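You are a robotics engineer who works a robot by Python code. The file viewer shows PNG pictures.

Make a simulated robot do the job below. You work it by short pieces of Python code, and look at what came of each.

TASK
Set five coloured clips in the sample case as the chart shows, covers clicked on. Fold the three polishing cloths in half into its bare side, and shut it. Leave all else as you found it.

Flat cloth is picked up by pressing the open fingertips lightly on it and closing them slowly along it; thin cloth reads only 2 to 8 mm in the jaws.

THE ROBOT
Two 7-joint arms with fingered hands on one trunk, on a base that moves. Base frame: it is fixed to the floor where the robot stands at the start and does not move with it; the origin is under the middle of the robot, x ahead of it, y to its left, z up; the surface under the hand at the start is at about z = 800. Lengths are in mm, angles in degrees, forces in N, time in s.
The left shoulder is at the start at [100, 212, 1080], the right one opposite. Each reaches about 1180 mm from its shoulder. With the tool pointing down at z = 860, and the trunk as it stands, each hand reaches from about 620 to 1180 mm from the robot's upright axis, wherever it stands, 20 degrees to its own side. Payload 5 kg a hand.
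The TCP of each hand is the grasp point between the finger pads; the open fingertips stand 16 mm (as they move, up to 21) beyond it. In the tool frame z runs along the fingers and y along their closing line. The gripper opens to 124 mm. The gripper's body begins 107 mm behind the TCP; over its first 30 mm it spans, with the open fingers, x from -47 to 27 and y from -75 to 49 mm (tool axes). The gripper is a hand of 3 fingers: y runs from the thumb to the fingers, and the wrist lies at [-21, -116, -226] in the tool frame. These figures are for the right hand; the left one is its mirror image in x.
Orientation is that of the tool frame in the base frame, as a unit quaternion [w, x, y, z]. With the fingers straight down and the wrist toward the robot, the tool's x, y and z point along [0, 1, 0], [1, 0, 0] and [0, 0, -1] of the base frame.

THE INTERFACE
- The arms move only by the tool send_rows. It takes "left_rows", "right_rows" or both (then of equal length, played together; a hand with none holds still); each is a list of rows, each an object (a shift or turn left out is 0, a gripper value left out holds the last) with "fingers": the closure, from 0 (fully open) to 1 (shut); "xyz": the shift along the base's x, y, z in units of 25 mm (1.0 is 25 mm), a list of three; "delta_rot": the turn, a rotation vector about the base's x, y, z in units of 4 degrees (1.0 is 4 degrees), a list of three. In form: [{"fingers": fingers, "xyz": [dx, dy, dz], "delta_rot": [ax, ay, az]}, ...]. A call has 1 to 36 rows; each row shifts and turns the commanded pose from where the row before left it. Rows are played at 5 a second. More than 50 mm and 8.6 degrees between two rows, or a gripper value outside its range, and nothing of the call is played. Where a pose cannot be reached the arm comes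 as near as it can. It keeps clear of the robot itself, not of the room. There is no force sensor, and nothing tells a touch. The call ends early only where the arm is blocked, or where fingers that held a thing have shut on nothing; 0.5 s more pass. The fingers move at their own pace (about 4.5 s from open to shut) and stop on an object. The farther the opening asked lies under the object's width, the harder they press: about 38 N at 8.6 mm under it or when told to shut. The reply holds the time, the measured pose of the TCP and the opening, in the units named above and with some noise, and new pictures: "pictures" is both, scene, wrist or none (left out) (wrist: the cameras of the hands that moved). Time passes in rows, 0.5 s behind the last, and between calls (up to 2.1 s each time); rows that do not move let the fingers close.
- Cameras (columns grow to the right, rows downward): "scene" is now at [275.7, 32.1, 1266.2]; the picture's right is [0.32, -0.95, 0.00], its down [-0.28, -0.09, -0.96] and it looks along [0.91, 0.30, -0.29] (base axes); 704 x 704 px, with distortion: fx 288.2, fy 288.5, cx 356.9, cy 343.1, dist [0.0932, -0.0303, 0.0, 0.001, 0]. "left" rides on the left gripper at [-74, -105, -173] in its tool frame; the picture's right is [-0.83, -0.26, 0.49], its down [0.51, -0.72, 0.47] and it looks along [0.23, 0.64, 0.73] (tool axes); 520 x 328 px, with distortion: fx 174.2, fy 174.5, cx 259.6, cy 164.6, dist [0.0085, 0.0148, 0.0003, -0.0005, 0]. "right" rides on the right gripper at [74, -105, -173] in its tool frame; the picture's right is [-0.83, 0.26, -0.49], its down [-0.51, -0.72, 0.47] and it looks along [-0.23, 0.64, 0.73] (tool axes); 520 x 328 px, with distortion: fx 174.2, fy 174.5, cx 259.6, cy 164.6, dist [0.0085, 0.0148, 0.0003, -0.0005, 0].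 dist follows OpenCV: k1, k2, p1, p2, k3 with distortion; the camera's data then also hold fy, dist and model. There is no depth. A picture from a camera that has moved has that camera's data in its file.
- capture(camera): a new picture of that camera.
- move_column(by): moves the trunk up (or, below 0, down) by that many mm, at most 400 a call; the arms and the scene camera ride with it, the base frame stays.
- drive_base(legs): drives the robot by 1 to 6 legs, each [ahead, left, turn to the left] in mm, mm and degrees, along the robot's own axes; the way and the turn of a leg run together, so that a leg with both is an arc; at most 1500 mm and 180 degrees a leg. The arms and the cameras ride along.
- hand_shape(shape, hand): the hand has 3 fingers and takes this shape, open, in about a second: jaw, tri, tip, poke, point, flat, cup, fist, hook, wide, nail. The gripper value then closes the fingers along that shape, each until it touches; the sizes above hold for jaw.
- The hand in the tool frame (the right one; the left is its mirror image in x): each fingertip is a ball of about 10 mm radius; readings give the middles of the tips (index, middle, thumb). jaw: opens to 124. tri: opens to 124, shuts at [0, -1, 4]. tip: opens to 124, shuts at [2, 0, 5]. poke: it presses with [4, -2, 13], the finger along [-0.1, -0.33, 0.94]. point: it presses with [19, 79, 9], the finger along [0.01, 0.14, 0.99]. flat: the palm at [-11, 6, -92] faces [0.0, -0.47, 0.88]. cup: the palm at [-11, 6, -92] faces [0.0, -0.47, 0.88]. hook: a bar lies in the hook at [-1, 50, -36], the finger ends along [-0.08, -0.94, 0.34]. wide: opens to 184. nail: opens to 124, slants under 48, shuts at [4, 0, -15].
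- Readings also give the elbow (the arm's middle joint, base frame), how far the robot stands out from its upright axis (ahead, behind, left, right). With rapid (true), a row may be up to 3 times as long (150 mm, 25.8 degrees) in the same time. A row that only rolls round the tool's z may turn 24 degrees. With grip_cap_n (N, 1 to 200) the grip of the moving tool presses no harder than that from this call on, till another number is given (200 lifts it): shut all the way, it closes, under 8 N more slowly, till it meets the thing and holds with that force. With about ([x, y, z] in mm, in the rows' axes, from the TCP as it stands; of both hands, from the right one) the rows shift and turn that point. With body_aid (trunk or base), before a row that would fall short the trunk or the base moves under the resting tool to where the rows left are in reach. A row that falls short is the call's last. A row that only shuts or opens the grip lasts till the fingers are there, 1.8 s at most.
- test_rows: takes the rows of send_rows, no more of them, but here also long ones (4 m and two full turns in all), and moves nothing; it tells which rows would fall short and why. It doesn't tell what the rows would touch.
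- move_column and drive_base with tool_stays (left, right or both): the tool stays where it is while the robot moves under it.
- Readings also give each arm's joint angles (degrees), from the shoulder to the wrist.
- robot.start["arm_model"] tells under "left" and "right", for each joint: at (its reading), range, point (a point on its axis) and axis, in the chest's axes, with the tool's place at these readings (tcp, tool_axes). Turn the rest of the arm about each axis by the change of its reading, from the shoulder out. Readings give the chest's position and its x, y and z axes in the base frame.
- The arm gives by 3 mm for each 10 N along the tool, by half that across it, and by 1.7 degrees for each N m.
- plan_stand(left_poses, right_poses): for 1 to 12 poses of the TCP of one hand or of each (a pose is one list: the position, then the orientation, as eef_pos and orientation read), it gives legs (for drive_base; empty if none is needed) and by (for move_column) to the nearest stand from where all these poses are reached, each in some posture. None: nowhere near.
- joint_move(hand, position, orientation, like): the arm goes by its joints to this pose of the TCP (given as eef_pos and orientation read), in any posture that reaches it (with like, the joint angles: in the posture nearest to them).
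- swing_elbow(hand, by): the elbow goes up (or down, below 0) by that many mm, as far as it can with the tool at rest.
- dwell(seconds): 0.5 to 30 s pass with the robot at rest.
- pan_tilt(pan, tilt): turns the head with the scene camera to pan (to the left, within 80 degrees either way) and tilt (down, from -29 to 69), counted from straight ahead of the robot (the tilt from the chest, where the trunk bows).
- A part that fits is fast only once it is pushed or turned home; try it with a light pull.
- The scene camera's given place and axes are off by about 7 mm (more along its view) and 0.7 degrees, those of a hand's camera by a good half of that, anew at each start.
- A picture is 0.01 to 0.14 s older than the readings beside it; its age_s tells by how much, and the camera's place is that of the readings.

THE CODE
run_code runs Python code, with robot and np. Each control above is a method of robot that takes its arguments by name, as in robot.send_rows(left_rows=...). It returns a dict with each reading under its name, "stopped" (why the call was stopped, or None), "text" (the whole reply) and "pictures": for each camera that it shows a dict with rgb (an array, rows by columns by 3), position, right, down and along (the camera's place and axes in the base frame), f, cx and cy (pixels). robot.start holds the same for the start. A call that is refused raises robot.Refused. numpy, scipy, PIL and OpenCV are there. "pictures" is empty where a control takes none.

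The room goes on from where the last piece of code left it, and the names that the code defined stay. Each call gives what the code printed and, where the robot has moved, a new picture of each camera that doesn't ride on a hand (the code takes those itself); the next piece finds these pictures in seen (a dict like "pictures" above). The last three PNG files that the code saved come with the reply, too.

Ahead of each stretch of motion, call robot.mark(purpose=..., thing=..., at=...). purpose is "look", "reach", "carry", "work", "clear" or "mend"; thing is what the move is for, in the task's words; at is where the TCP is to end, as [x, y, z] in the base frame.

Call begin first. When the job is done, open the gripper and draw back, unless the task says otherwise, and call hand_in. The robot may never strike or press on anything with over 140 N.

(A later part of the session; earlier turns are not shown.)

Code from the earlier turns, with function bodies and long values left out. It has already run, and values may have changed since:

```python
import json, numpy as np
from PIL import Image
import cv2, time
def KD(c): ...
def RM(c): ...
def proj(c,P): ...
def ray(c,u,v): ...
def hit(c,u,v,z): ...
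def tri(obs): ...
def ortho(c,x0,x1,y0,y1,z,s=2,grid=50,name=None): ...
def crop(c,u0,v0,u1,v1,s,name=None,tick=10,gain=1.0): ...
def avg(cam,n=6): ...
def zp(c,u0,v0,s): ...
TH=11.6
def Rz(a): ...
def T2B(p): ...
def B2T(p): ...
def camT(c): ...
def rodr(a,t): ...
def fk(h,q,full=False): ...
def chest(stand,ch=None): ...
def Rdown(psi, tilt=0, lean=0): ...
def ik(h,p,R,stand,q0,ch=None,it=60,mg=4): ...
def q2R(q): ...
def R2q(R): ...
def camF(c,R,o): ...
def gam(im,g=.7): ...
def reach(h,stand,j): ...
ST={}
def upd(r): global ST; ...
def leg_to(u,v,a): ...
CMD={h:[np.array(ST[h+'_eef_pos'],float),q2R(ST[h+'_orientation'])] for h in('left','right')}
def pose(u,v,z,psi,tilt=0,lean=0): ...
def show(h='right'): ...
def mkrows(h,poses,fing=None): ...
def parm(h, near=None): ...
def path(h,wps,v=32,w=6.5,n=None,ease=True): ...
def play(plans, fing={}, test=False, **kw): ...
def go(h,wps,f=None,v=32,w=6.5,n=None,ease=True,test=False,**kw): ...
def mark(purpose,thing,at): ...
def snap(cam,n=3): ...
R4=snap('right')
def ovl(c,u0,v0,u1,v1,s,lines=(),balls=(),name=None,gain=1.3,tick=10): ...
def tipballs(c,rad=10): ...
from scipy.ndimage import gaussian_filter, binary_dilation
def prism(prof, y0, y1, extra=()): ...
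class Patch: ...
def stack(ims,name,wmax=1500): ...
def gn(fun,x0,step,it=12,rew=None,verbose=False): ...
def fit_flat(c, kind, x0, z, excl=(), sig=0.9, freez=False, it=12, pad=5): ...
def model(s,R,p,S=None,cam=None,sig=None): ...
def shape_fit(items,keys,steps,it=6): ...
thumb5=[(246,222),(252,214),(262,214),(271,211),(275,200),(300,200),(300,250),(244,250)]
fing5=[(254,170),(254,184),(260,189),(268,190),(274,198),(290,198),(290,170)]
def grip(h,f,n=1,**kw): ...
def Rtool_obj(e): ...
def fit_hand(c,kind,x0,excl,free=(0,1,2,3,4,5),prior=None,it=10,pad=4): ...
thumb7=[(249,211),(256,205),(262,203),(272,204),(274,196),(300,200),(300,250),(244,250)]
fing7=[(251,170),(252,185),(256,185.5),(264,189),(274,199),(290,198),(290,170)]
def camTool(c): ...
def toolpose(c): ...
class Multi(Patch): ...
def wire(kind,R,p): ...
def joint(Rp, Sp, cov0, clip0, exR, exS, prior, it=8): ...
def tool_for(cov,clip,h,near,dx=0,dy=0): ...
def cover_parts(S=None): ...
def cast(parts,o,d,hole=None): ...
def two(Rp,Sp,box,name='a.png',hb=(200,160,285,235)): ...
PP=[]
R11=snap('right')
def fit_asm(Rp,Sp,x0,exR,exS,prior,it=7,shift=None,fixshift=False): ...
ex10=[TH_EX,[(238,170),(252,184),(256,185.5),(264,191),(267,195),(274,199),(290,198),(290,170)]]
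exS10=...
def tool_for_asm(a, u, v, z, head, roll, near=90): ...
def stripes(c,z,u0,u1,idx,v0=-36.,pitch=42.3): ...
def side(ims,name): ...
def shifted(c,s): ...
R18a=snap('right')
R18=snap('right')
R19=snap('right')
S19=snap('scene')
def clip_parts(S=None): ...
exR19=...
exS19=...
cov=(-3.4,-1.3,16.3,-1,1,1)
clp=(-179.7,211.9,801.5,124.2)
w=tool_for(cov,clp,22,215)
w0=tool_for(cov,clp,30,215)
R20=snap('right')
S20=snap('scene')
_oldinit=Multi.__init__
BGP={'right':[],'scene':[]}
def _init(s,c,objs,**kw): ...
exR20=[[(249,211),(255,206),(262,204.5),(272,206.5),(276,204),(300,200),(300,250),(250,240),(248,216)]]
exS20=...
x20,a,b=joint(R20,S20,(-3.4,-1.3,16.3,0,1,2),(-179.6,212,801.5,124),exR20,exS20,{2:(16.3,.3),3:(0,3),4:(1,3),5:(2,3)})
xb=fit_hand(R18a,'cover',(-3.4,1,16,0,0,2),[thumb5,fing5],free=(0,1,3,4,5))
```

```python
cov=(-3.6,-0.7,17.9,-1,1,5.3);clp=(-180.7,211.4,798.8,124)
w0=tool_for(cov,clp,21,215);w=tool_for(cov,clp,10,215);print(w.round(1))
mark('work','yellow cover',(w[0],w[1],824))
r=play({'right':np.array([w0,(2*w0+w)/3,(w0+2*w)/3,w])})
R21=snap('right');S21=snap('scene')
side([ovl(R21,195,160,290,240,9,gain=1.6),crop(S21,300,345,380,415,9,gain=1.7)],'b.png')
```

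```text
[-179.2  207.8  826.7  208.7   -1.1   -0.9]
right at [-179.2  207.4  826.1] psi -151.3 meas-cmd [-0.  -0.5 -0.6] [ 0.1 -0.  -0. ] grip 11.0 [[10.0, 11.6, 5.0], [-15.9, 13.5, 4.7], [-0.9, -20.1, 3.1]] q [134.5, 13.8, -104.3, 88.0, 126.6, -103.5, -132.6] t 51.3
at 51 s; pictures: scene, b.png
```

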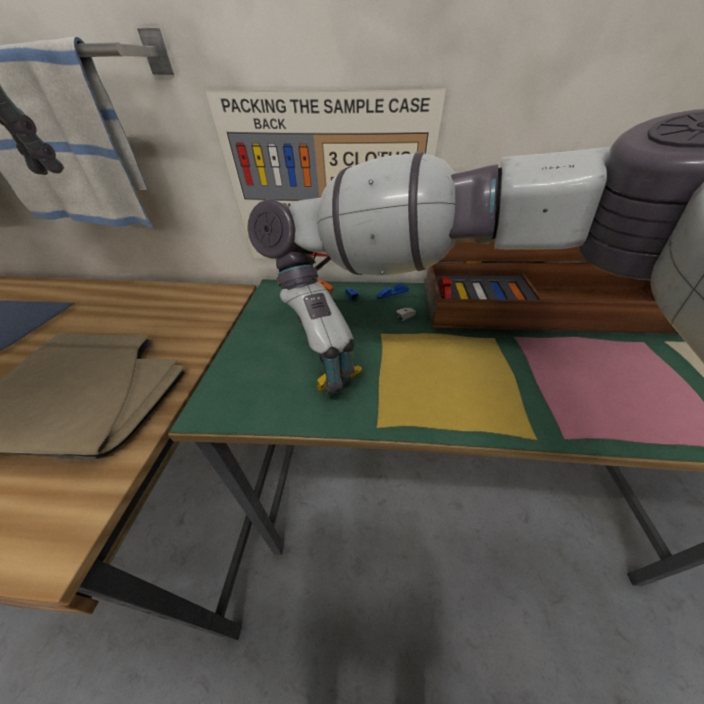

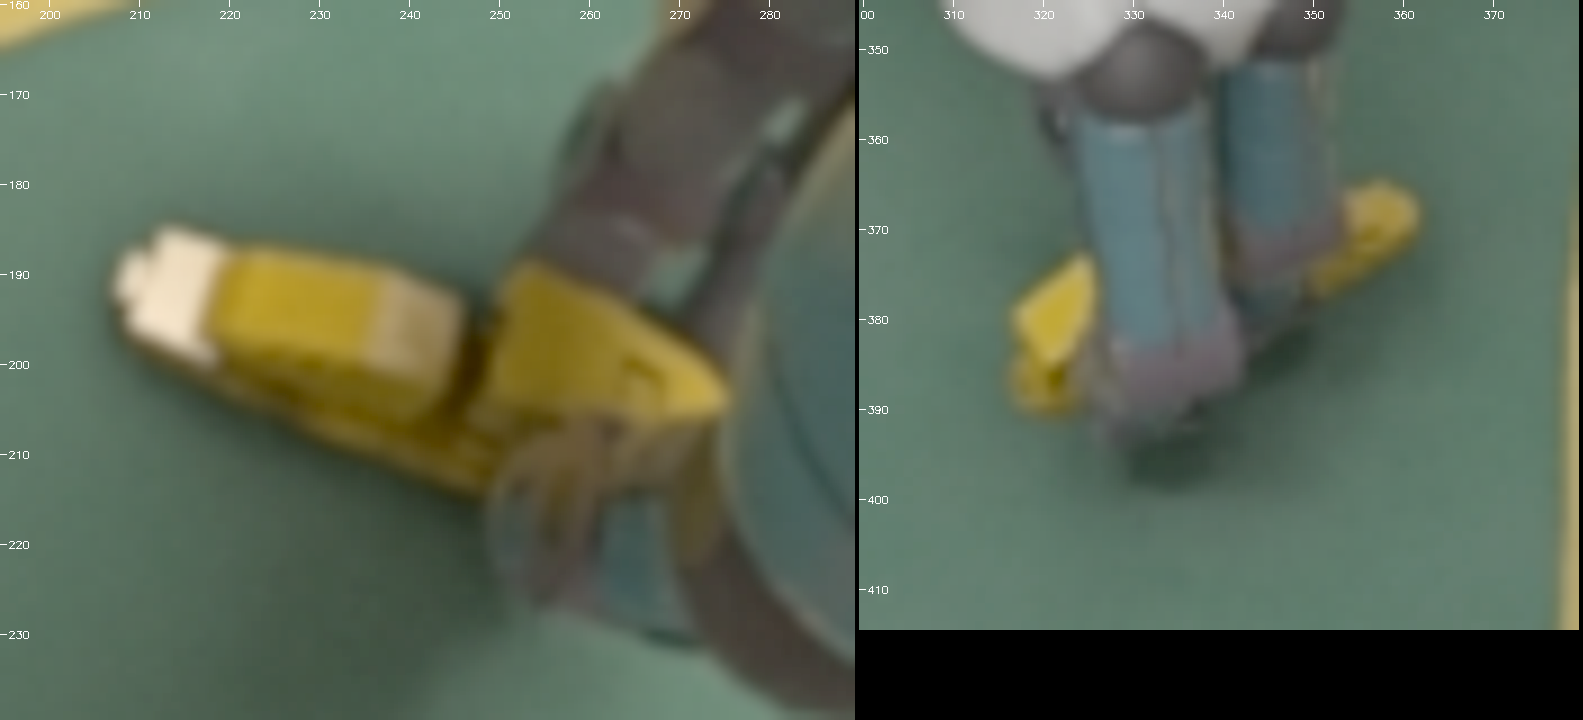

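```python
w=parm('right');w[2]=808.5
r=go('right',[w],n=4,ease=False)
R22=snap('right');S22=snap('scene')
side([ovl(R22,195,160,290,240,9,gain=1.6),crop(S22,300,345,380,415,9,gain=1.7)],'b.png')
```

```text
right at [-179.7  207.4  822.3] psi -151.1 meas-cmd [-0.5 -0.5 13.8] [ 0.6  0.2 -0.2] grip 11.8 [[8.1, 11.1, 5.2], [-15.8, 11.9, 3.9], [-1.3, -20.4, 3.1]] q [134.2, 13.6, -104.6, 87.9, 126.1, -103.1, -132.7] t 52.5
at 52 s; pictures: scene, b.png
```

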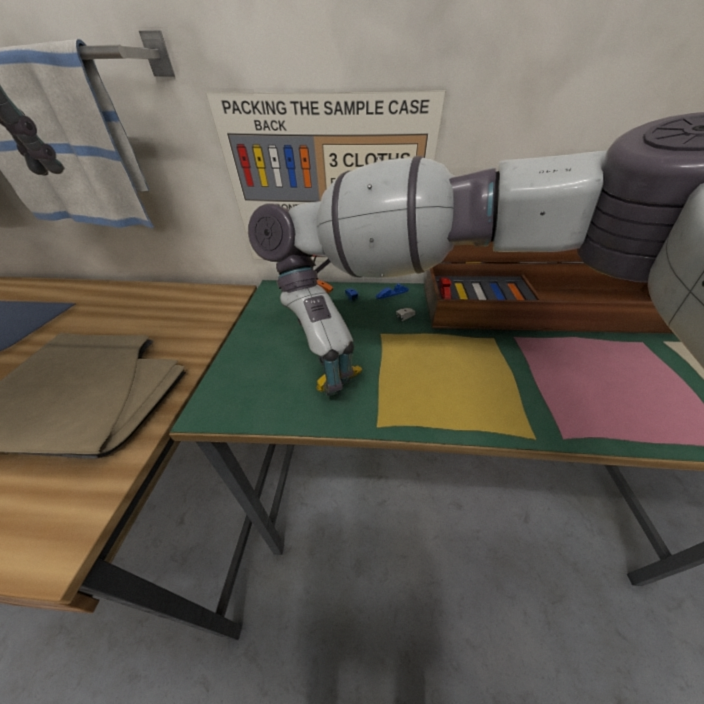

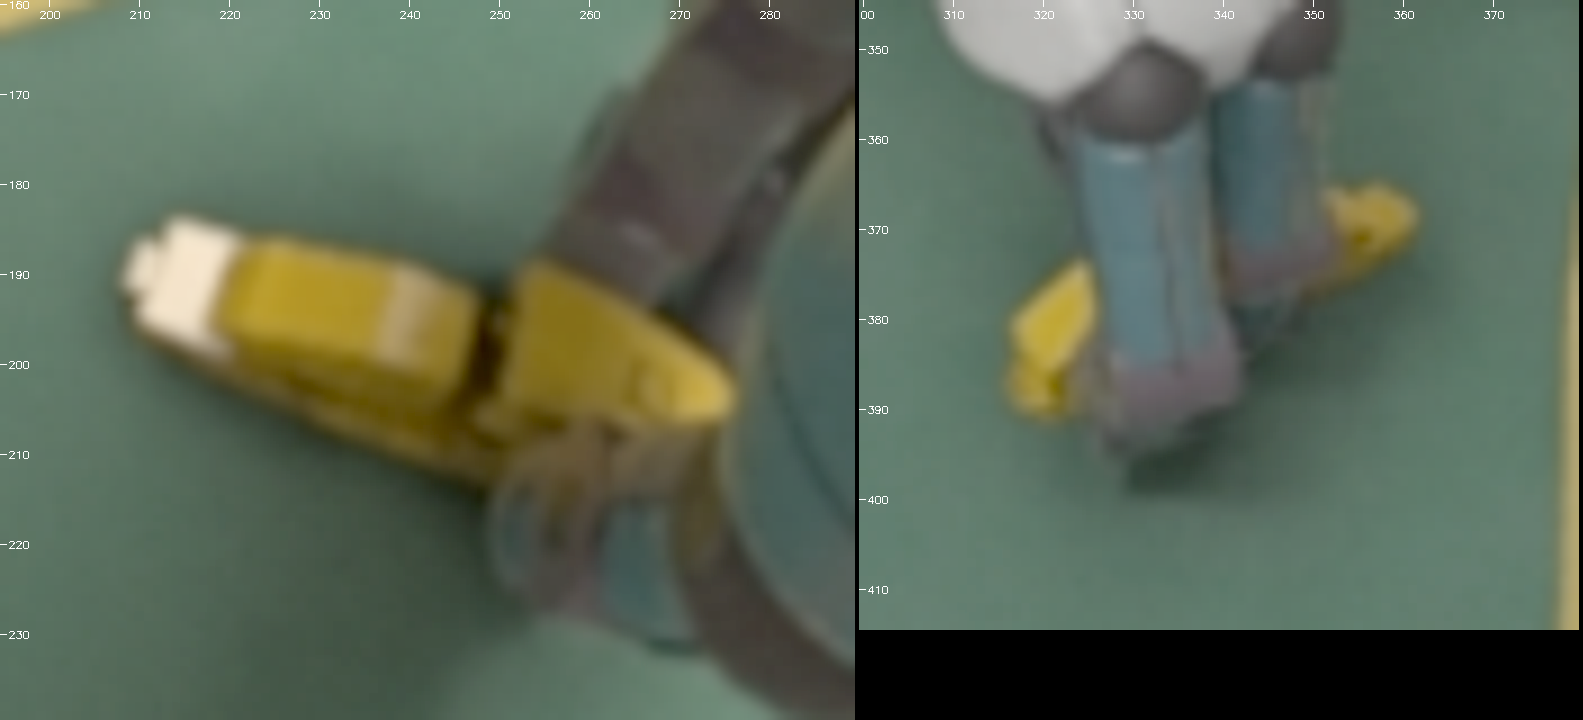

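```python
w=parm('right');w1=w.copy();w1[2]=826;w2=w.copy();w2[2]=868;w2[3]-=6;w2[0]+=4;w2[1]-=6
r=go('right',[w1,w2],n=5)
R23=snap('right');S23=snap('scene')
side([ovl(R23,195,160,290,240,9,gain=1.6),crop(S23,300,335,380,405,9,gain=1.7)],'b.png')
xa,a,b=fit_asm(R23,None,(-3.6,-0.7,23,0,1,7),exR20,None,{2:(23,.3),3:(-1,1.5),4:(1.2,.7)})
stack([a.view(7)],'a.png')
```

```text
right at [-175.4  201.4  868.1] psi -157.0 meas-cmd [-0.2 -0.4  0.1] [-0.   0.1 -0.3] grip 11.0 [[7.7, 12.0, 5.3], [-16.4, 14.3, 5.1], [-1.3, -20.4, 3.1]] q [136.7, 15.5, -102.4, 87.8, 130.5, -104.4, -127.8] t 53.8
assembly in tool [-5.2 -0.7 23.2 -0.7 -1.   7.5] scene shift [-1.5 -4.5] rms 4.11 sd [ 0.1  0.2  0.2  0.4  0.3  0.2 12.3 12.3]
at 54 s; pictures: scene, b.png, a.png
```

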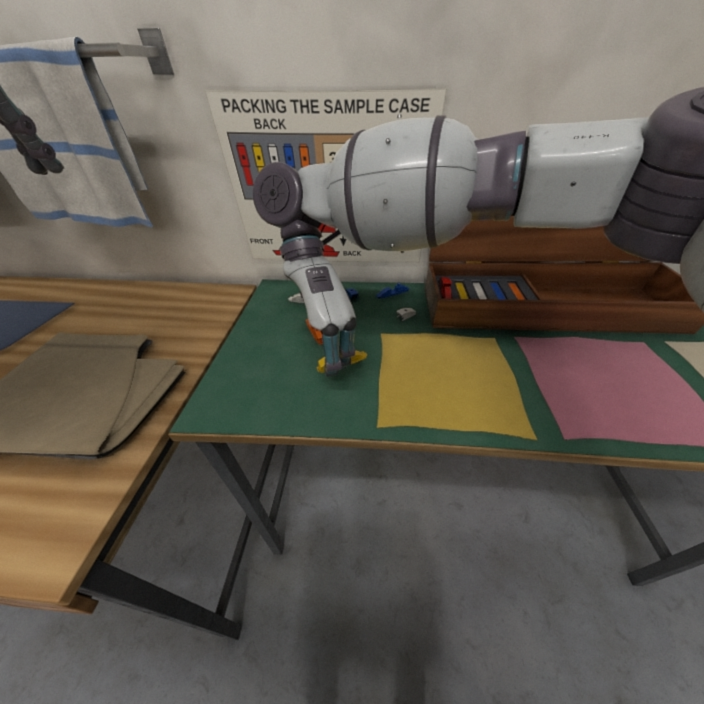

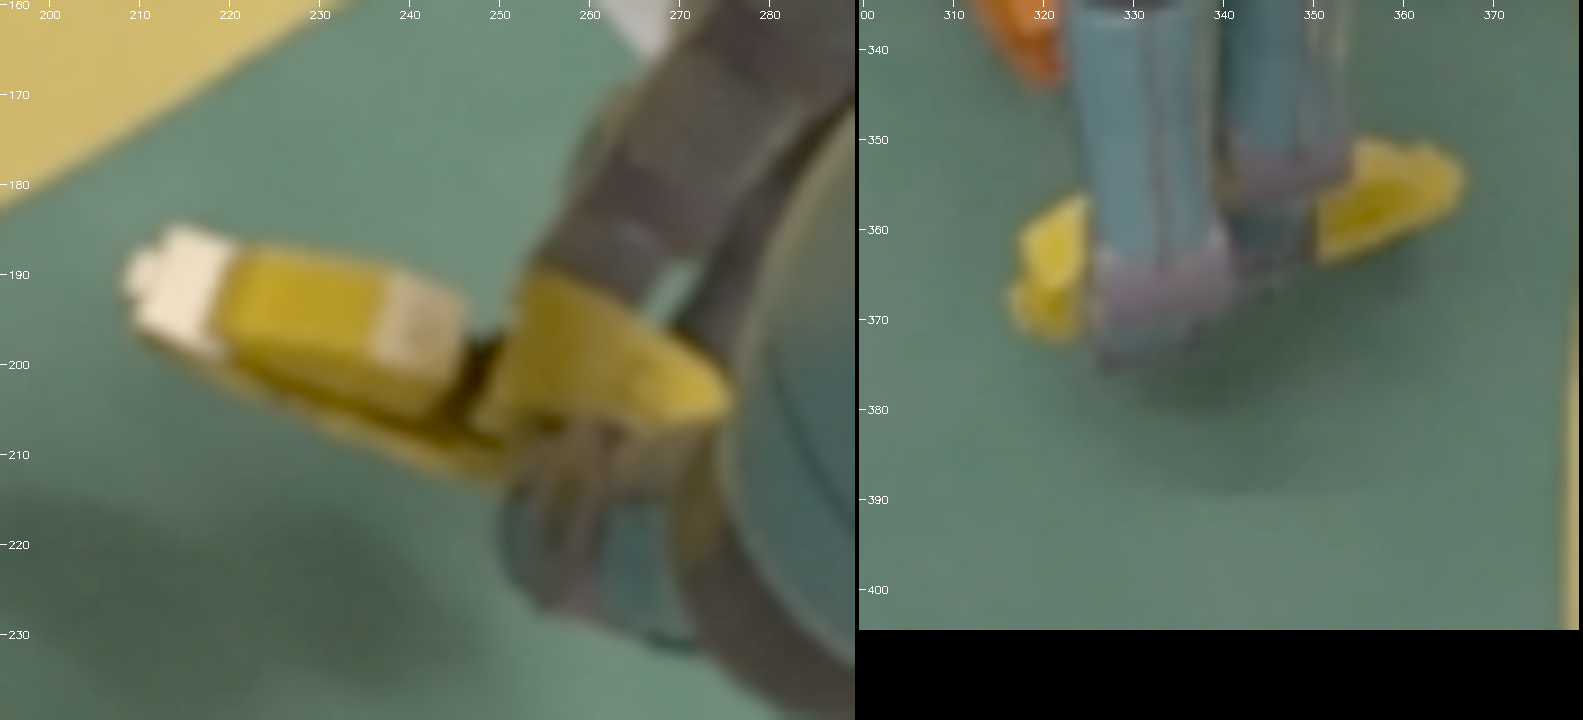

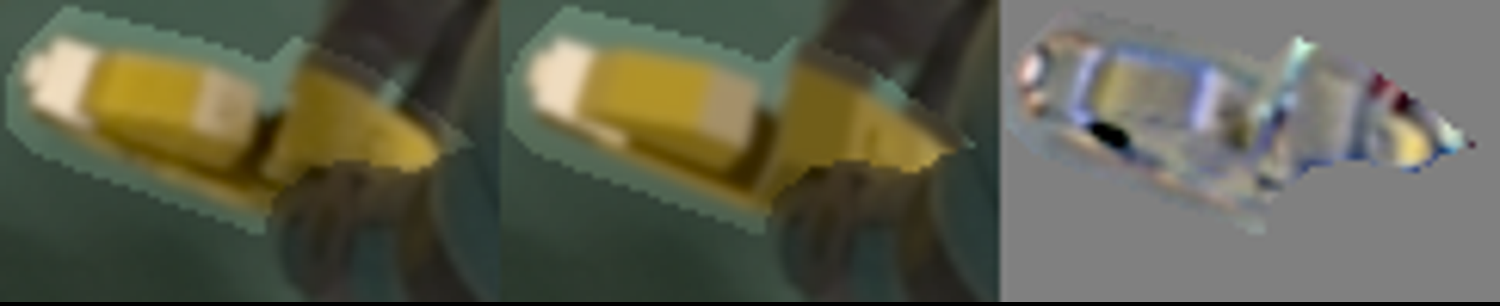

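```python
asm=(-4.8,-0.7,23,-1,0.5,7.6)
w=tool_for_asm(asm,112.5,-79,856,0,15);w0=tool_for_asm(asm,106,-80,890,0,14);print(w.round(1))
wp=[(-75,90,915,150,-3,0),(45,-40,932,102,-10,-1),w0,w]
go('right',wp,test=True,w=7.5)
mark('carry','yellow clip with cover',(w[0],w[1],867))
r=go('right',wp,w=7.5)
R24=snap('right');S24=snap('scene')
side([crop(R24,185,140,295,250,8,gain=1.7),crop(S24,430,250,490,305,13,gain=1.7)],'a.png')
```

```text
[107.6 -84.1 880.8  82.1 -15.9   1.7]
21 rows: every row is in reach
right fingertips at the last pose, as now bent (base frame): [[830.0, 417.0, 879.0], [853.0, 420.0, 879.0], [841.0, 385.0, 872.0]]
right at [107.4 -85.2 880.7] psi 82.3 meas-cmd [-0.3 -1.2 -0.1] [-0.   0.2 -0.2] grip 11.0 [[7.7, 12.0, 5.3], [-16.4, 14.3, 5.1], [-1.3, -20.4, 3.1]] q [126.6, 45.6, -92.3, 61.5, 141.8, -68.6, -73.4] t 58.5
at 58 s; pictures: scene, a.png
```

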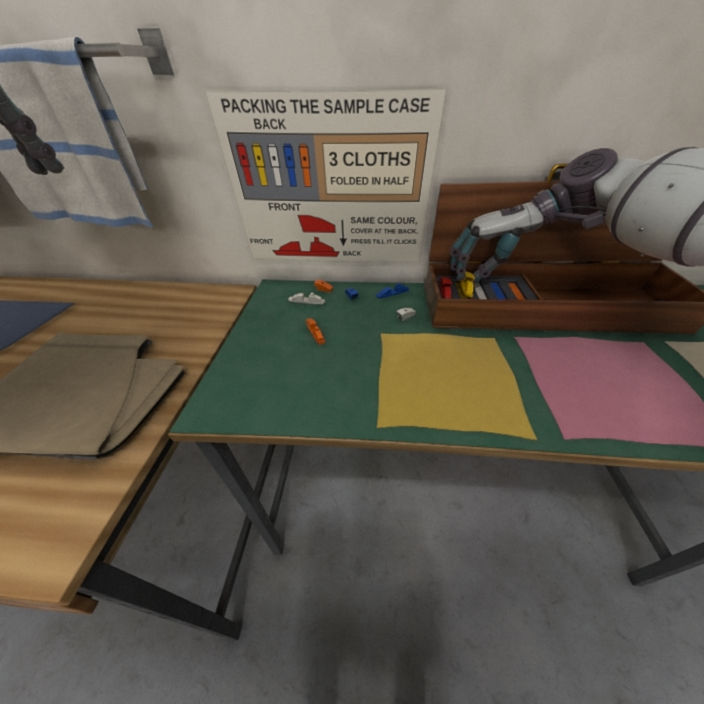

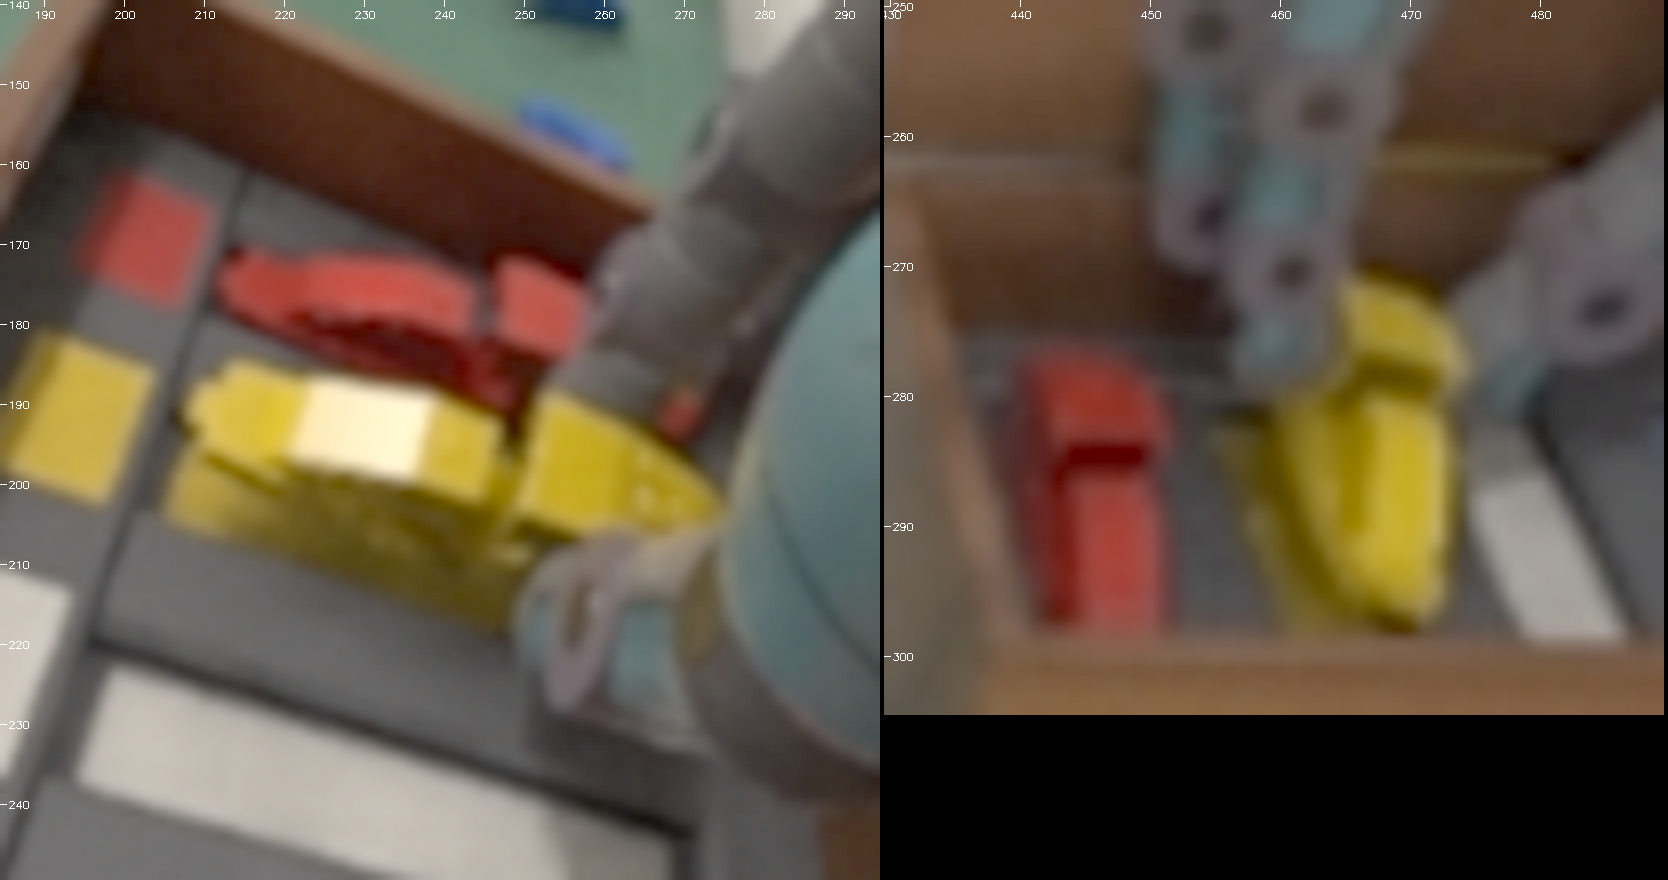

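```python
def pocket_check(Rp,Sp,asm0,exR,exS,idxR,idxS,shift=(2.5,-6.8)):
    xc,a,b=fit_asm(Rp,Sp,asm0,exR,exS,{2:(asm0[2],.2),3:(asm0[3],1),4:(asm0[4],.7)},shift=list(shift))
    stack([a.view(6),b.view(10)],'a.png');c=shifted(Sp,xc[6:])
    for z in(840,842,844): print(z,'hand',stripes(Rp,z,55,100,idxR),'scene',stripes(c,z,90,115,idxS))
    tp,tR=toolpose(Rp);Rw=Rz(-TH)@tR@Rtool_obj(xc[3:6]);pw=B2T(tp+tR@xc[:3])
    print('foot: low edge, centre line, post',[(pw+Rw@q).round(1) for q in([-61,-8,0],[28,-8,0],[-61,0,0],[28,0,0],[0,0,0])])
    Image.fromarray(gam(ortho(camT(Rp),0,180,-230,30,842,s=5,grid=10),.6)).save('b.png')
    return xc
BGP['right']=[[(251,192),(252.5,186),(255,180),(268,184),(265,192),(262,197)],[(268,199),(272,192),(280,190),(280,210),(270,206)],[(205,205),(208,195),(225,198),(250,210),(249,219),(225,212)],[(221,178),(248,180),(249,192),(238,189),(222,185)]]
BGP['scene']=[[(454,282),(462,282),(468,299),(460,299)]]
exS24=[[(450,260),(465,265),(465,277),(462,280),(450,281)],[(474,265),(474,280),(474,300),(490,300),(490,265)],[(450,298.5),(490,298.5),(490,310),(450,310)]]
xc=pocket_check(R24,S24,(-4.8,-0.7,23,-1,0.5,7.6),exR20,exS24,(2,3),(2,3,4))
```

```text
assembly in tool [-5.1 -1.1 22.8 -1.5 -0.8  7.8] scene shift [ 1.  -5.5] rms 4.54 sd [0.1 0.1 0.2 0.3 0.2 0.1 0.2 0.2]
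840 hand [(-112.3, -128.4, -120.4), (-154.3, -170.2, -162.2)] scene [(-112.1, -128.7, -120.4), (-154.8, -171.3, -163.1), (-197.4, -214.1, -205.8)]
842 hand [(-113.6, -129.4, -121.5), (-155.1, -170.8, -162.9)] scene [(-111.1, -127.2, -119.1), (-153.3, -169.8, -161.6), (-195.7, -212.3, -204.0)]
844 hand [(-114.8, -130.4, -122.6), (-155.8, -171.3, -163.6)] scene [(-110.1, -125.7, -117.9), (-151.8, -168.1, -159.9), (-194.2, -210.4, -202.3)]
foot: low edge, centre line, post [array([ 52.1, -87.4, 855.1]), array([141.1, -87.3, 857. ]), array([ 52.1, -79.6, 857.1]), array([141. , -79.5, 859. ]), array([113.1, -79.6, 858.4])]
at 58 s; pictures: a.png, b.png
```

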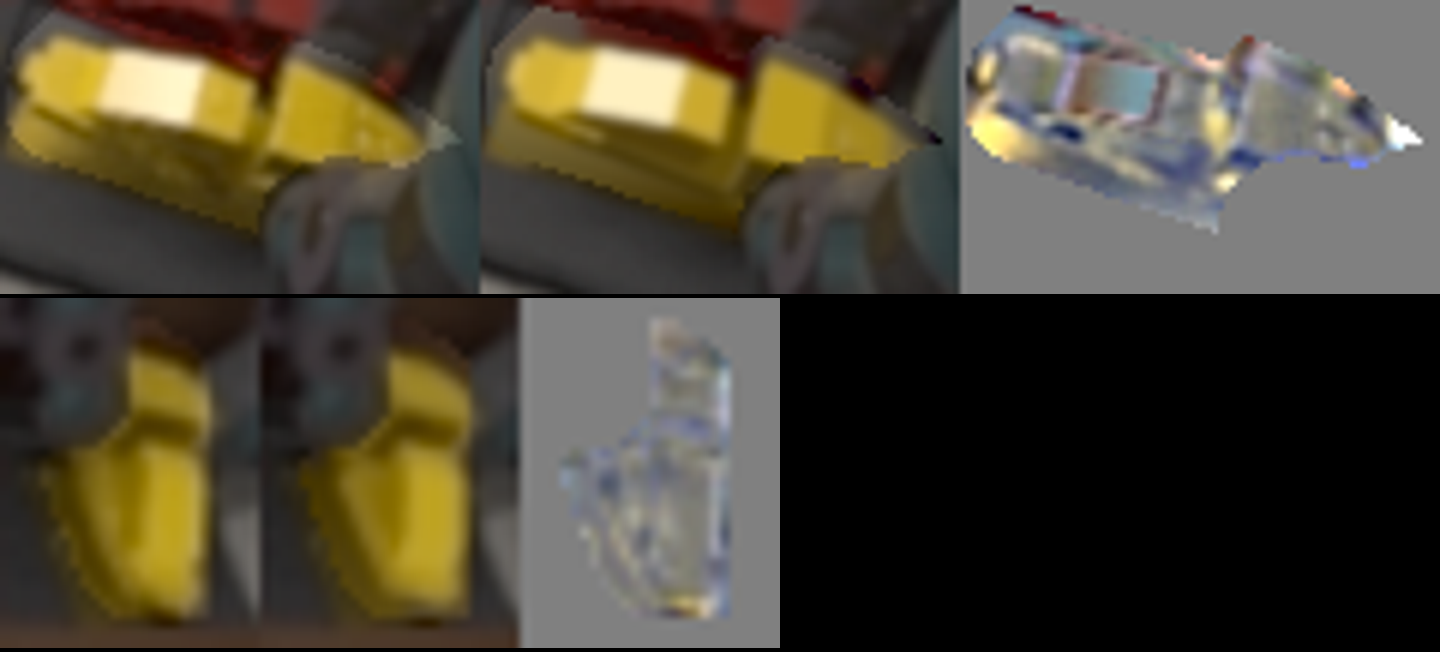

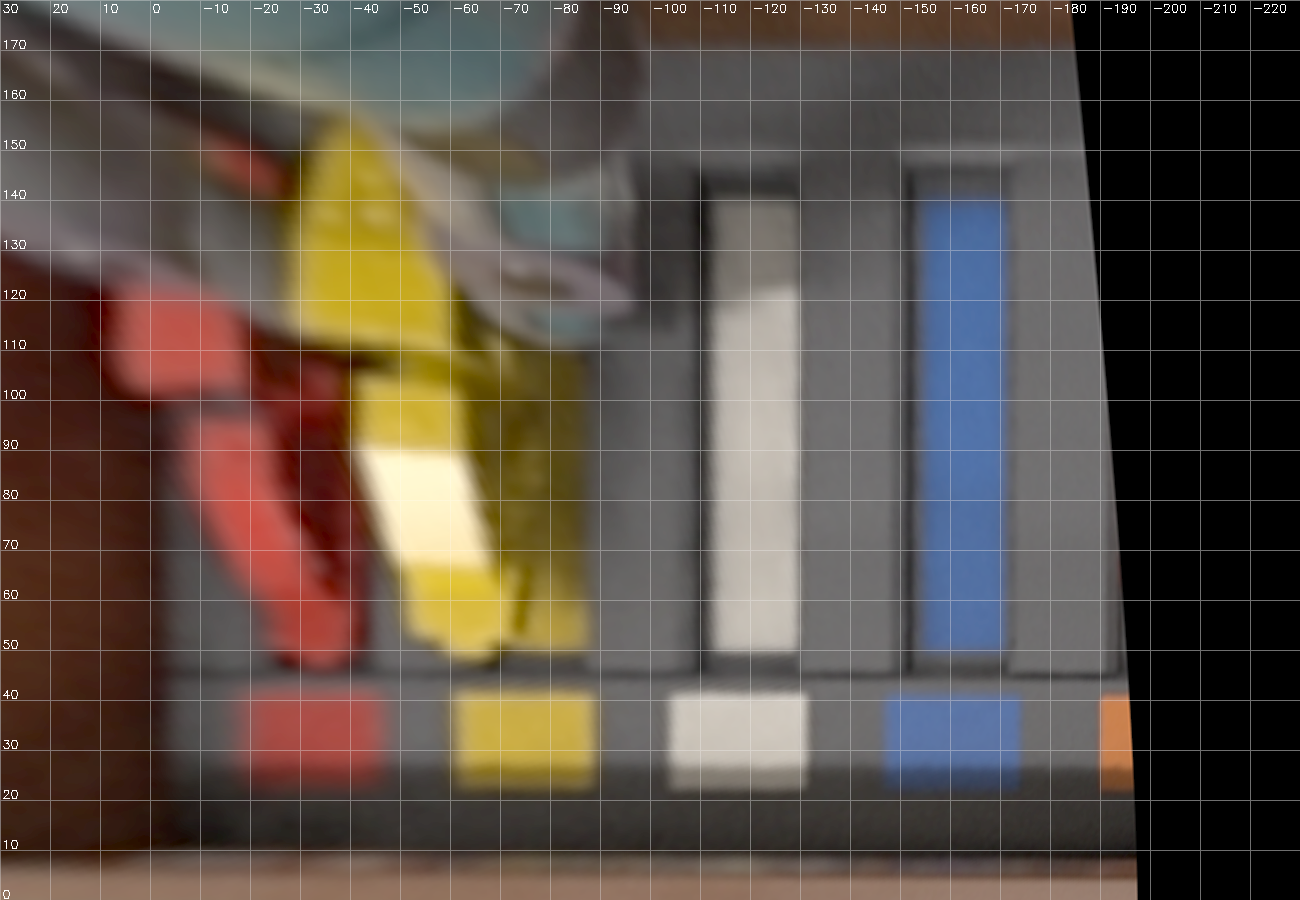

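```python
w=parm('right');w[1]+=0.9;w[5]+=0.7;w1=w.copy();w1[2]-=5;w[2]-=13.5
r=play({'right':np.array([w1,(w1*2+w)/3,(w1+2*w)/3,w])})
R25=snap('right');S25=snap('scene')
d=(np.array(ST['right_eef_pos'])-CMD['right'][0])
if d[2]<2.5:
    mark('clear','yellow clip with cover',(w[0],w[1]-4,900))
    r=grip('right',0.81)
R26=snap('right');S26=snap('scene')
side([crop(R25,185,140,295,250,7,gain=1.7),crop(S25,430,250,490,305,13,gain=1.7)],'a.png')
side([crop(R26,185,140,295,250,7,gain=1.7),crop(S26,430,250,490,305,13,gain=1.7)],'b.png')
```

```text
right at [106.9 -83.7 868.2] psi 82.1 meas-cmd [-0.8 -0.5  0.9] [ 0.1 -0.1 -0. ] grip 11.0 [[7.7, 12.0, 5.3], [-16.4, 14.3, 5.1], [-1.0, -19.8, 2.5]] q [125.5, 45.3, -92.0, 61.2, 141.6, -68.5, -73.6] t 59.5
right at [107.  -83.4 868.9] psi 82.1 meas-cmd [-0.6 -0.3  1.6] [ 0.1 -0.1 -0. ] grip 28.5 [[7.9, 22.4, 5.1], [-15.8, 22.4, 5.9], [0.4, -25.3, 3.4]] q [125.6, 45.3, -92.0, 61.2, 141.5, -68.6, -73.6] t 61.0
at 61 s; pictures: scene, a.png, b.png
```

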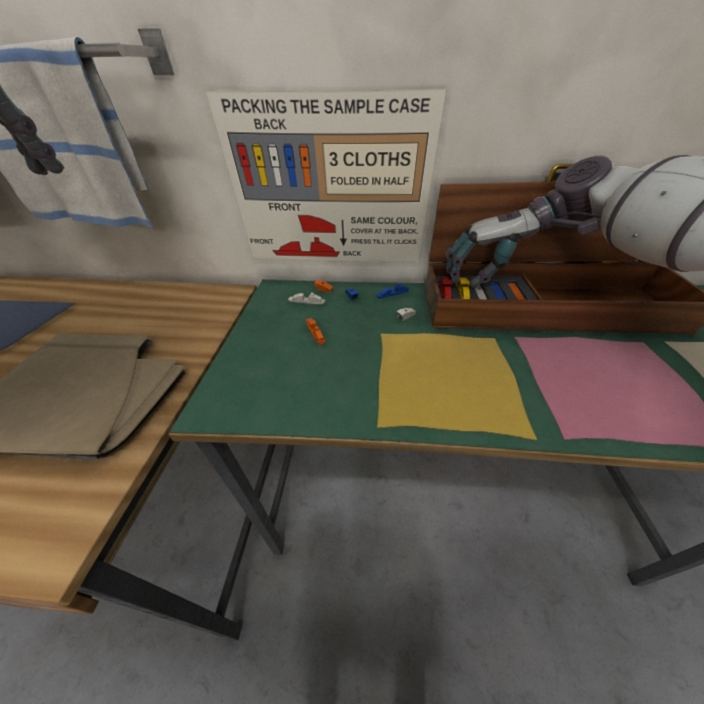

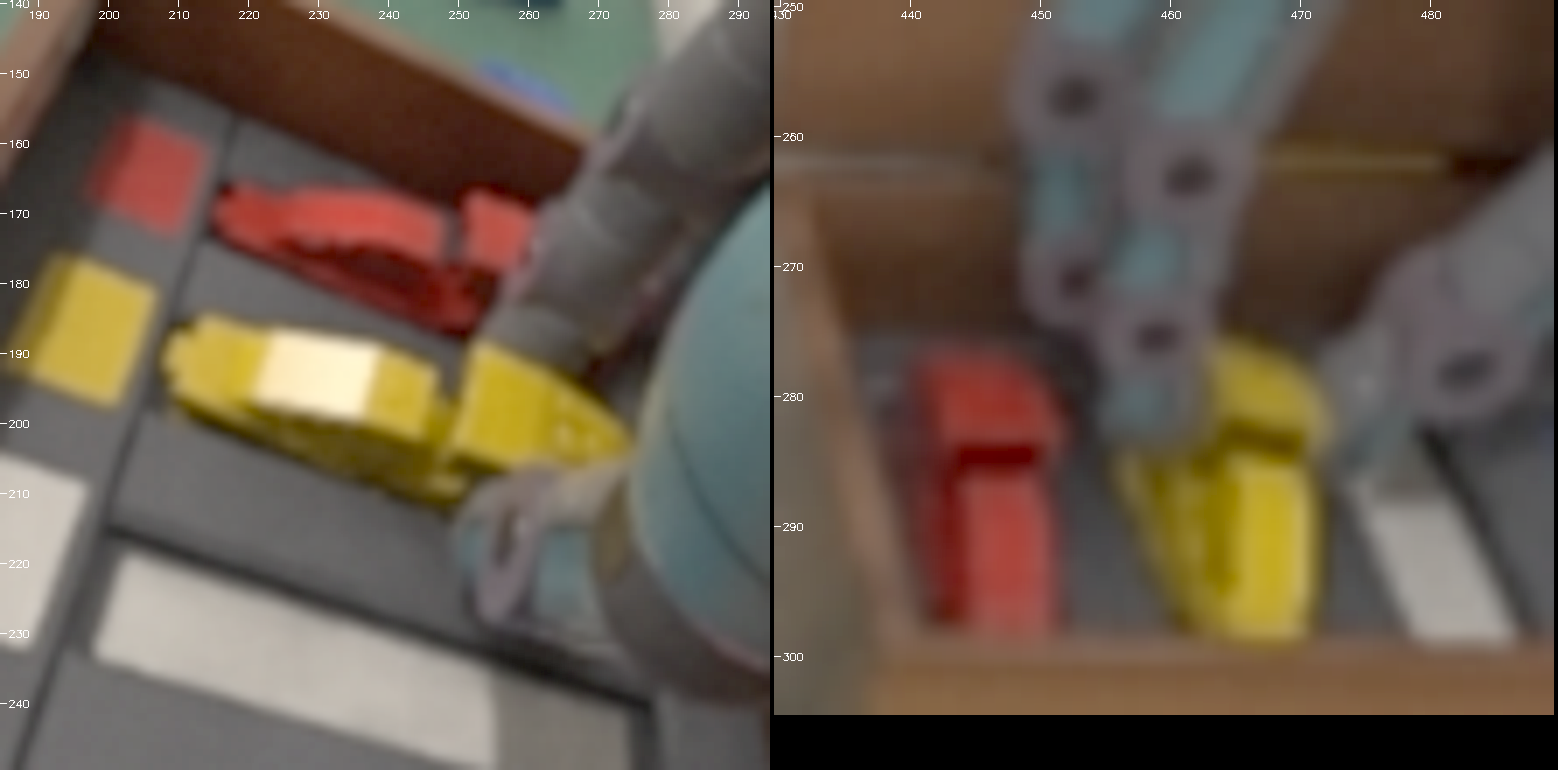

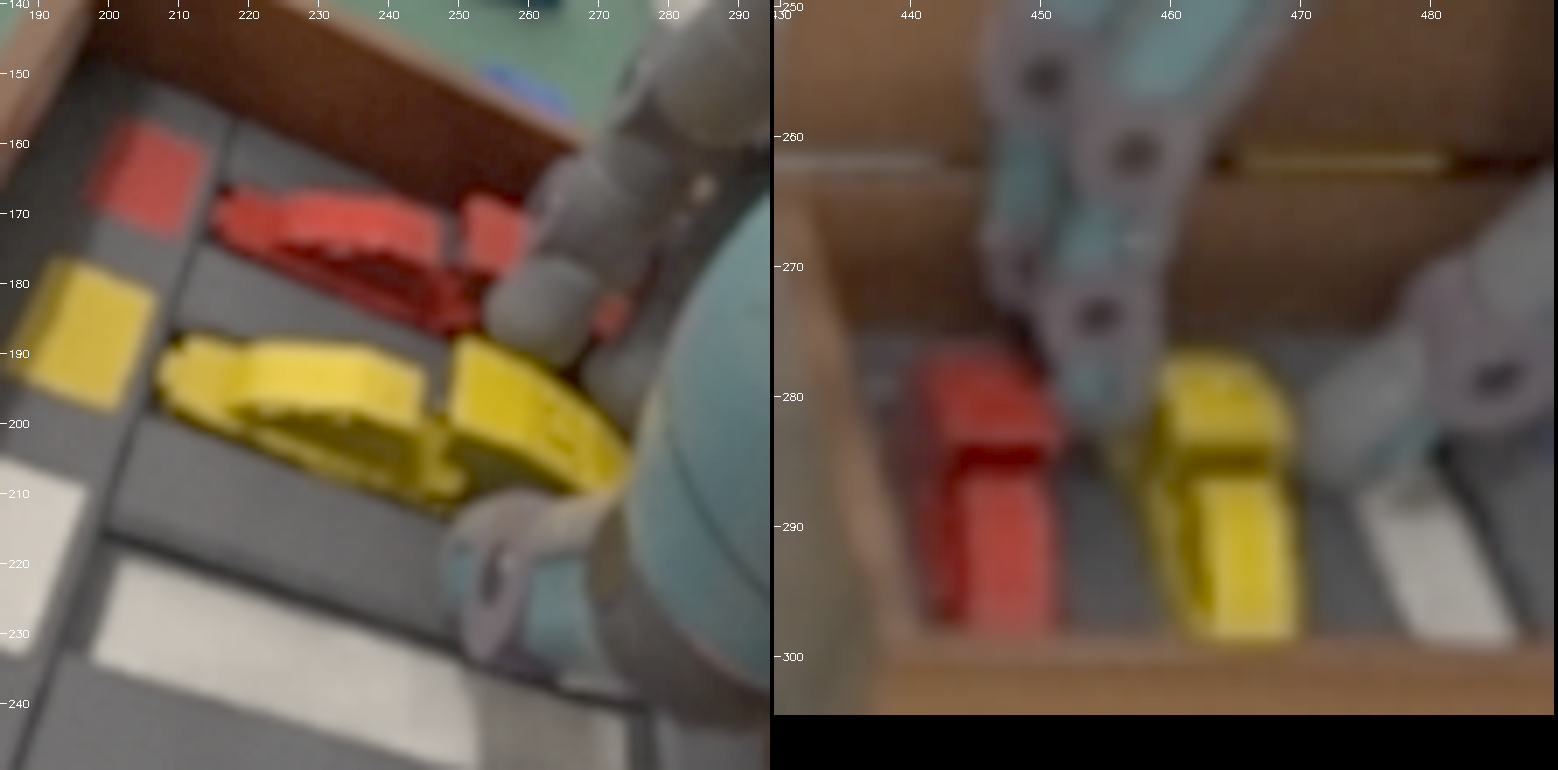

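```python
BGP['right']=[];BGP['scene']=[]
b=fit_flat(camT(R11),'cover',(46,56,-50),801.5,it=5);print(b[0].round(1))
w=parm('right');w[2]=893;w[1]-=3
r=play({'right':path('right',[w],n=3,ease=False)})
mark('reach','white cover',(46,58,818))
wp=[(90,-40,925,70,-8,0),(52,48,912,44,0,0),(46,58,858,40,0,0)]
r=go('right',wp,f=[None]+[0.66]+[None]*40,v=30)
R27=snap('right');S27=snap('scene')
side([ovl(R27,200,155,300,250,8,gain=1.3,balls=tipballs(R27)),crop(S27,370,250,480,340,8,gain=1.7)],'a.png')
for z in(799,802):
    b=fit_flat(camT(R27),'cover',(48,56,-50),z,excl=[thumb5],it=5);print(b[0].round(1),round(b[1],2))
stack([b[3].view(8)],'b.png')
```

```text
[ 38.9  58.2 -51.  801.5]
right at [107.1 -87.  892.7] psi 82.1 meas-cmd [-0.5 -0.9 -0.3] [ 0.1 -0.1 -0. ] grip 24.7 [[9.3, 21.2, 5.3], [-15.8, 22.4, 5.9], [-0.1, -22.3, 3.5]] q [127.4, 45.5, -92.4, 61.1, 141.9, -69.7, -72.6] t 62.0
right at [ 45.3  57.6 857.7] psi 40.0 meas-cmd [-0.7 -0.4 -0.3] [-0.  -0.1  0. ] grip 40.7 [[9.6, 31.5, 4.8], [-15.9, 30.8, 5.5], [0.0, -32.0, 3.6]] q [148.0, 41.1, -120.2, 96.4, 92.5, -37.5, 19.8] t 64.7
[ 46.3  56.5 -50.6 799. ] 2.79
[ 44.5  56.3 -50.8 802. ] 2.69
at 65 s; pictures: scene, a.png, b.png
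```

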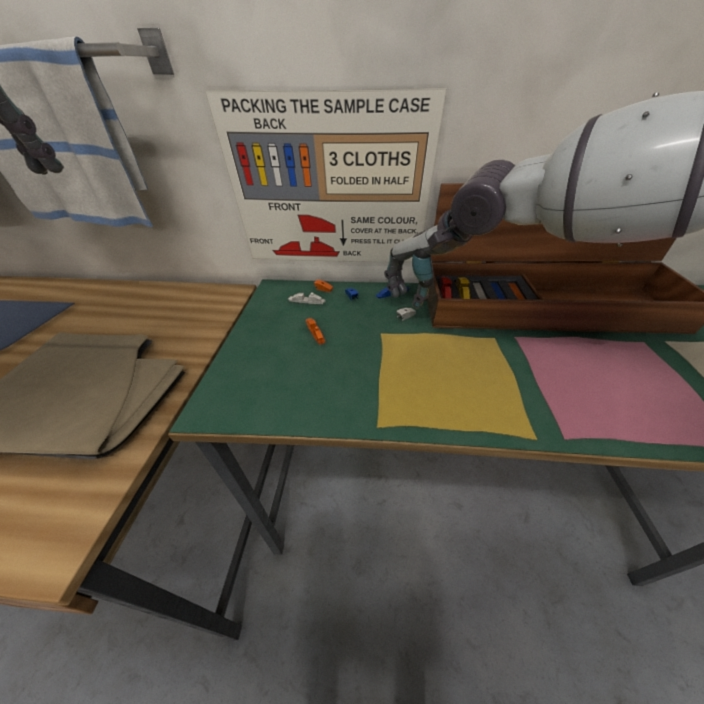

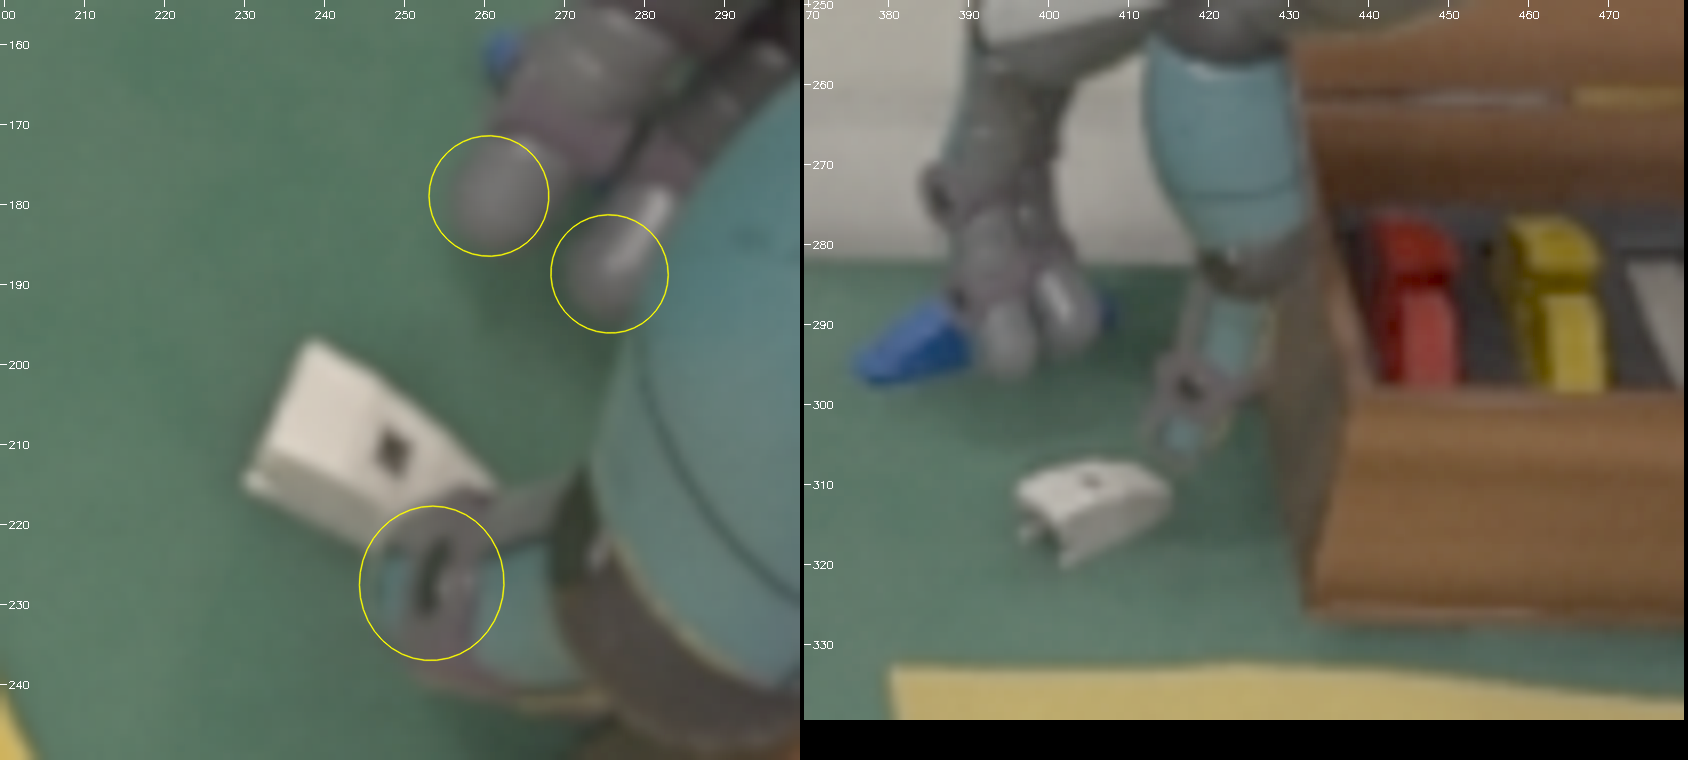

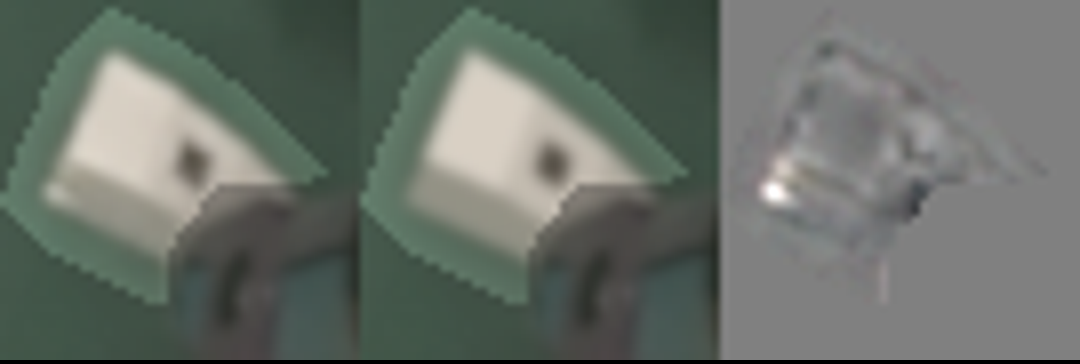

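```python
r=go('right',[(43.5,58.6,836,39.2,0,0),(43.5,58.6,818.3,39.2,0,0)],n=5)
R28a=snap('right')
if ST['right_eef_pos'][2]<819.3: r=grip('right',1.0,grip_cap_n=25)
R28=snap('right');S28=snap('scene')
side([ovl(R28a,220,160,300,250,7,gain=1.3),ovl(R28,220,160,300,250,7,gain=1.3),crop(S28,380,270,440,335,9,gain=1.7)],'a.png')
xb=fit_hand(R28a,'cover',(-2.5,0,16,0,0,0),[thumb5,fing5],free=(0,1,3,4,5));print(xb[0].round(1),xb[1],xb[2].round(2))
xb=fit_hand(R28,'cover',(-2.5,0,16,0,1,0),[thumb7,fing7],free=(0,1,3,4,5));print(xb[0].round(1),xb[1],xb[2].round(2))
for c in(R11,R4,R27):
    try: b=fit_flat(camT(c),'clip',(95,297,-95),801.5,it=5);print(b[0].round(1),round(b[1],2))
    except Exception as e: print(e)
```

```text
right at [ 43.   58.1 817.9] psi 39.5 meas-cmd [-0.5 -0.5 -0.4] [-0.  -0.1 -0.3] grip 40.7 [[9.6, 31.5, 4.8], [-15.9, 30.8, 5.5], [0.0, -32.0, 3.6]] q [145.7, 40.6, -122.0, 96.7, 88.2, -34.5, 23.4] t 66.1
right at [ 42.9  58.  818.2] psi 39.5 meas-cmd [-0.6 -0.6 -0.1] [-0.  -0.1 -0.3] grip 12.9 [[9.3, 16.1, 5.4], [-14.8, 15.3, 4.6], [0.8, -17.5, 3.4]] q [145.7, 40.6, -122.0, 96.7, 88.2, -34.5, 23.4] t 68.0
[-1.9 -0.2 16.  -0.3  1.4  1. ] 3.2133129268423137 [0.11 0.07 0.22 0.34 0.26]
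[-2.3  1.6 16.  -1.   0.6  0.6] 3.4249674150400313 [0.13 0.13 0.37 0.35 0.31]
[ 93.1 293.3 -95.6 801.5] 4.85
[ 95.5 292.3 -95.1 801.5] 3.97
[ 97.1 290.9 -95.  801.5] 3.19
at 68 s; pictures: scene, a.png
```

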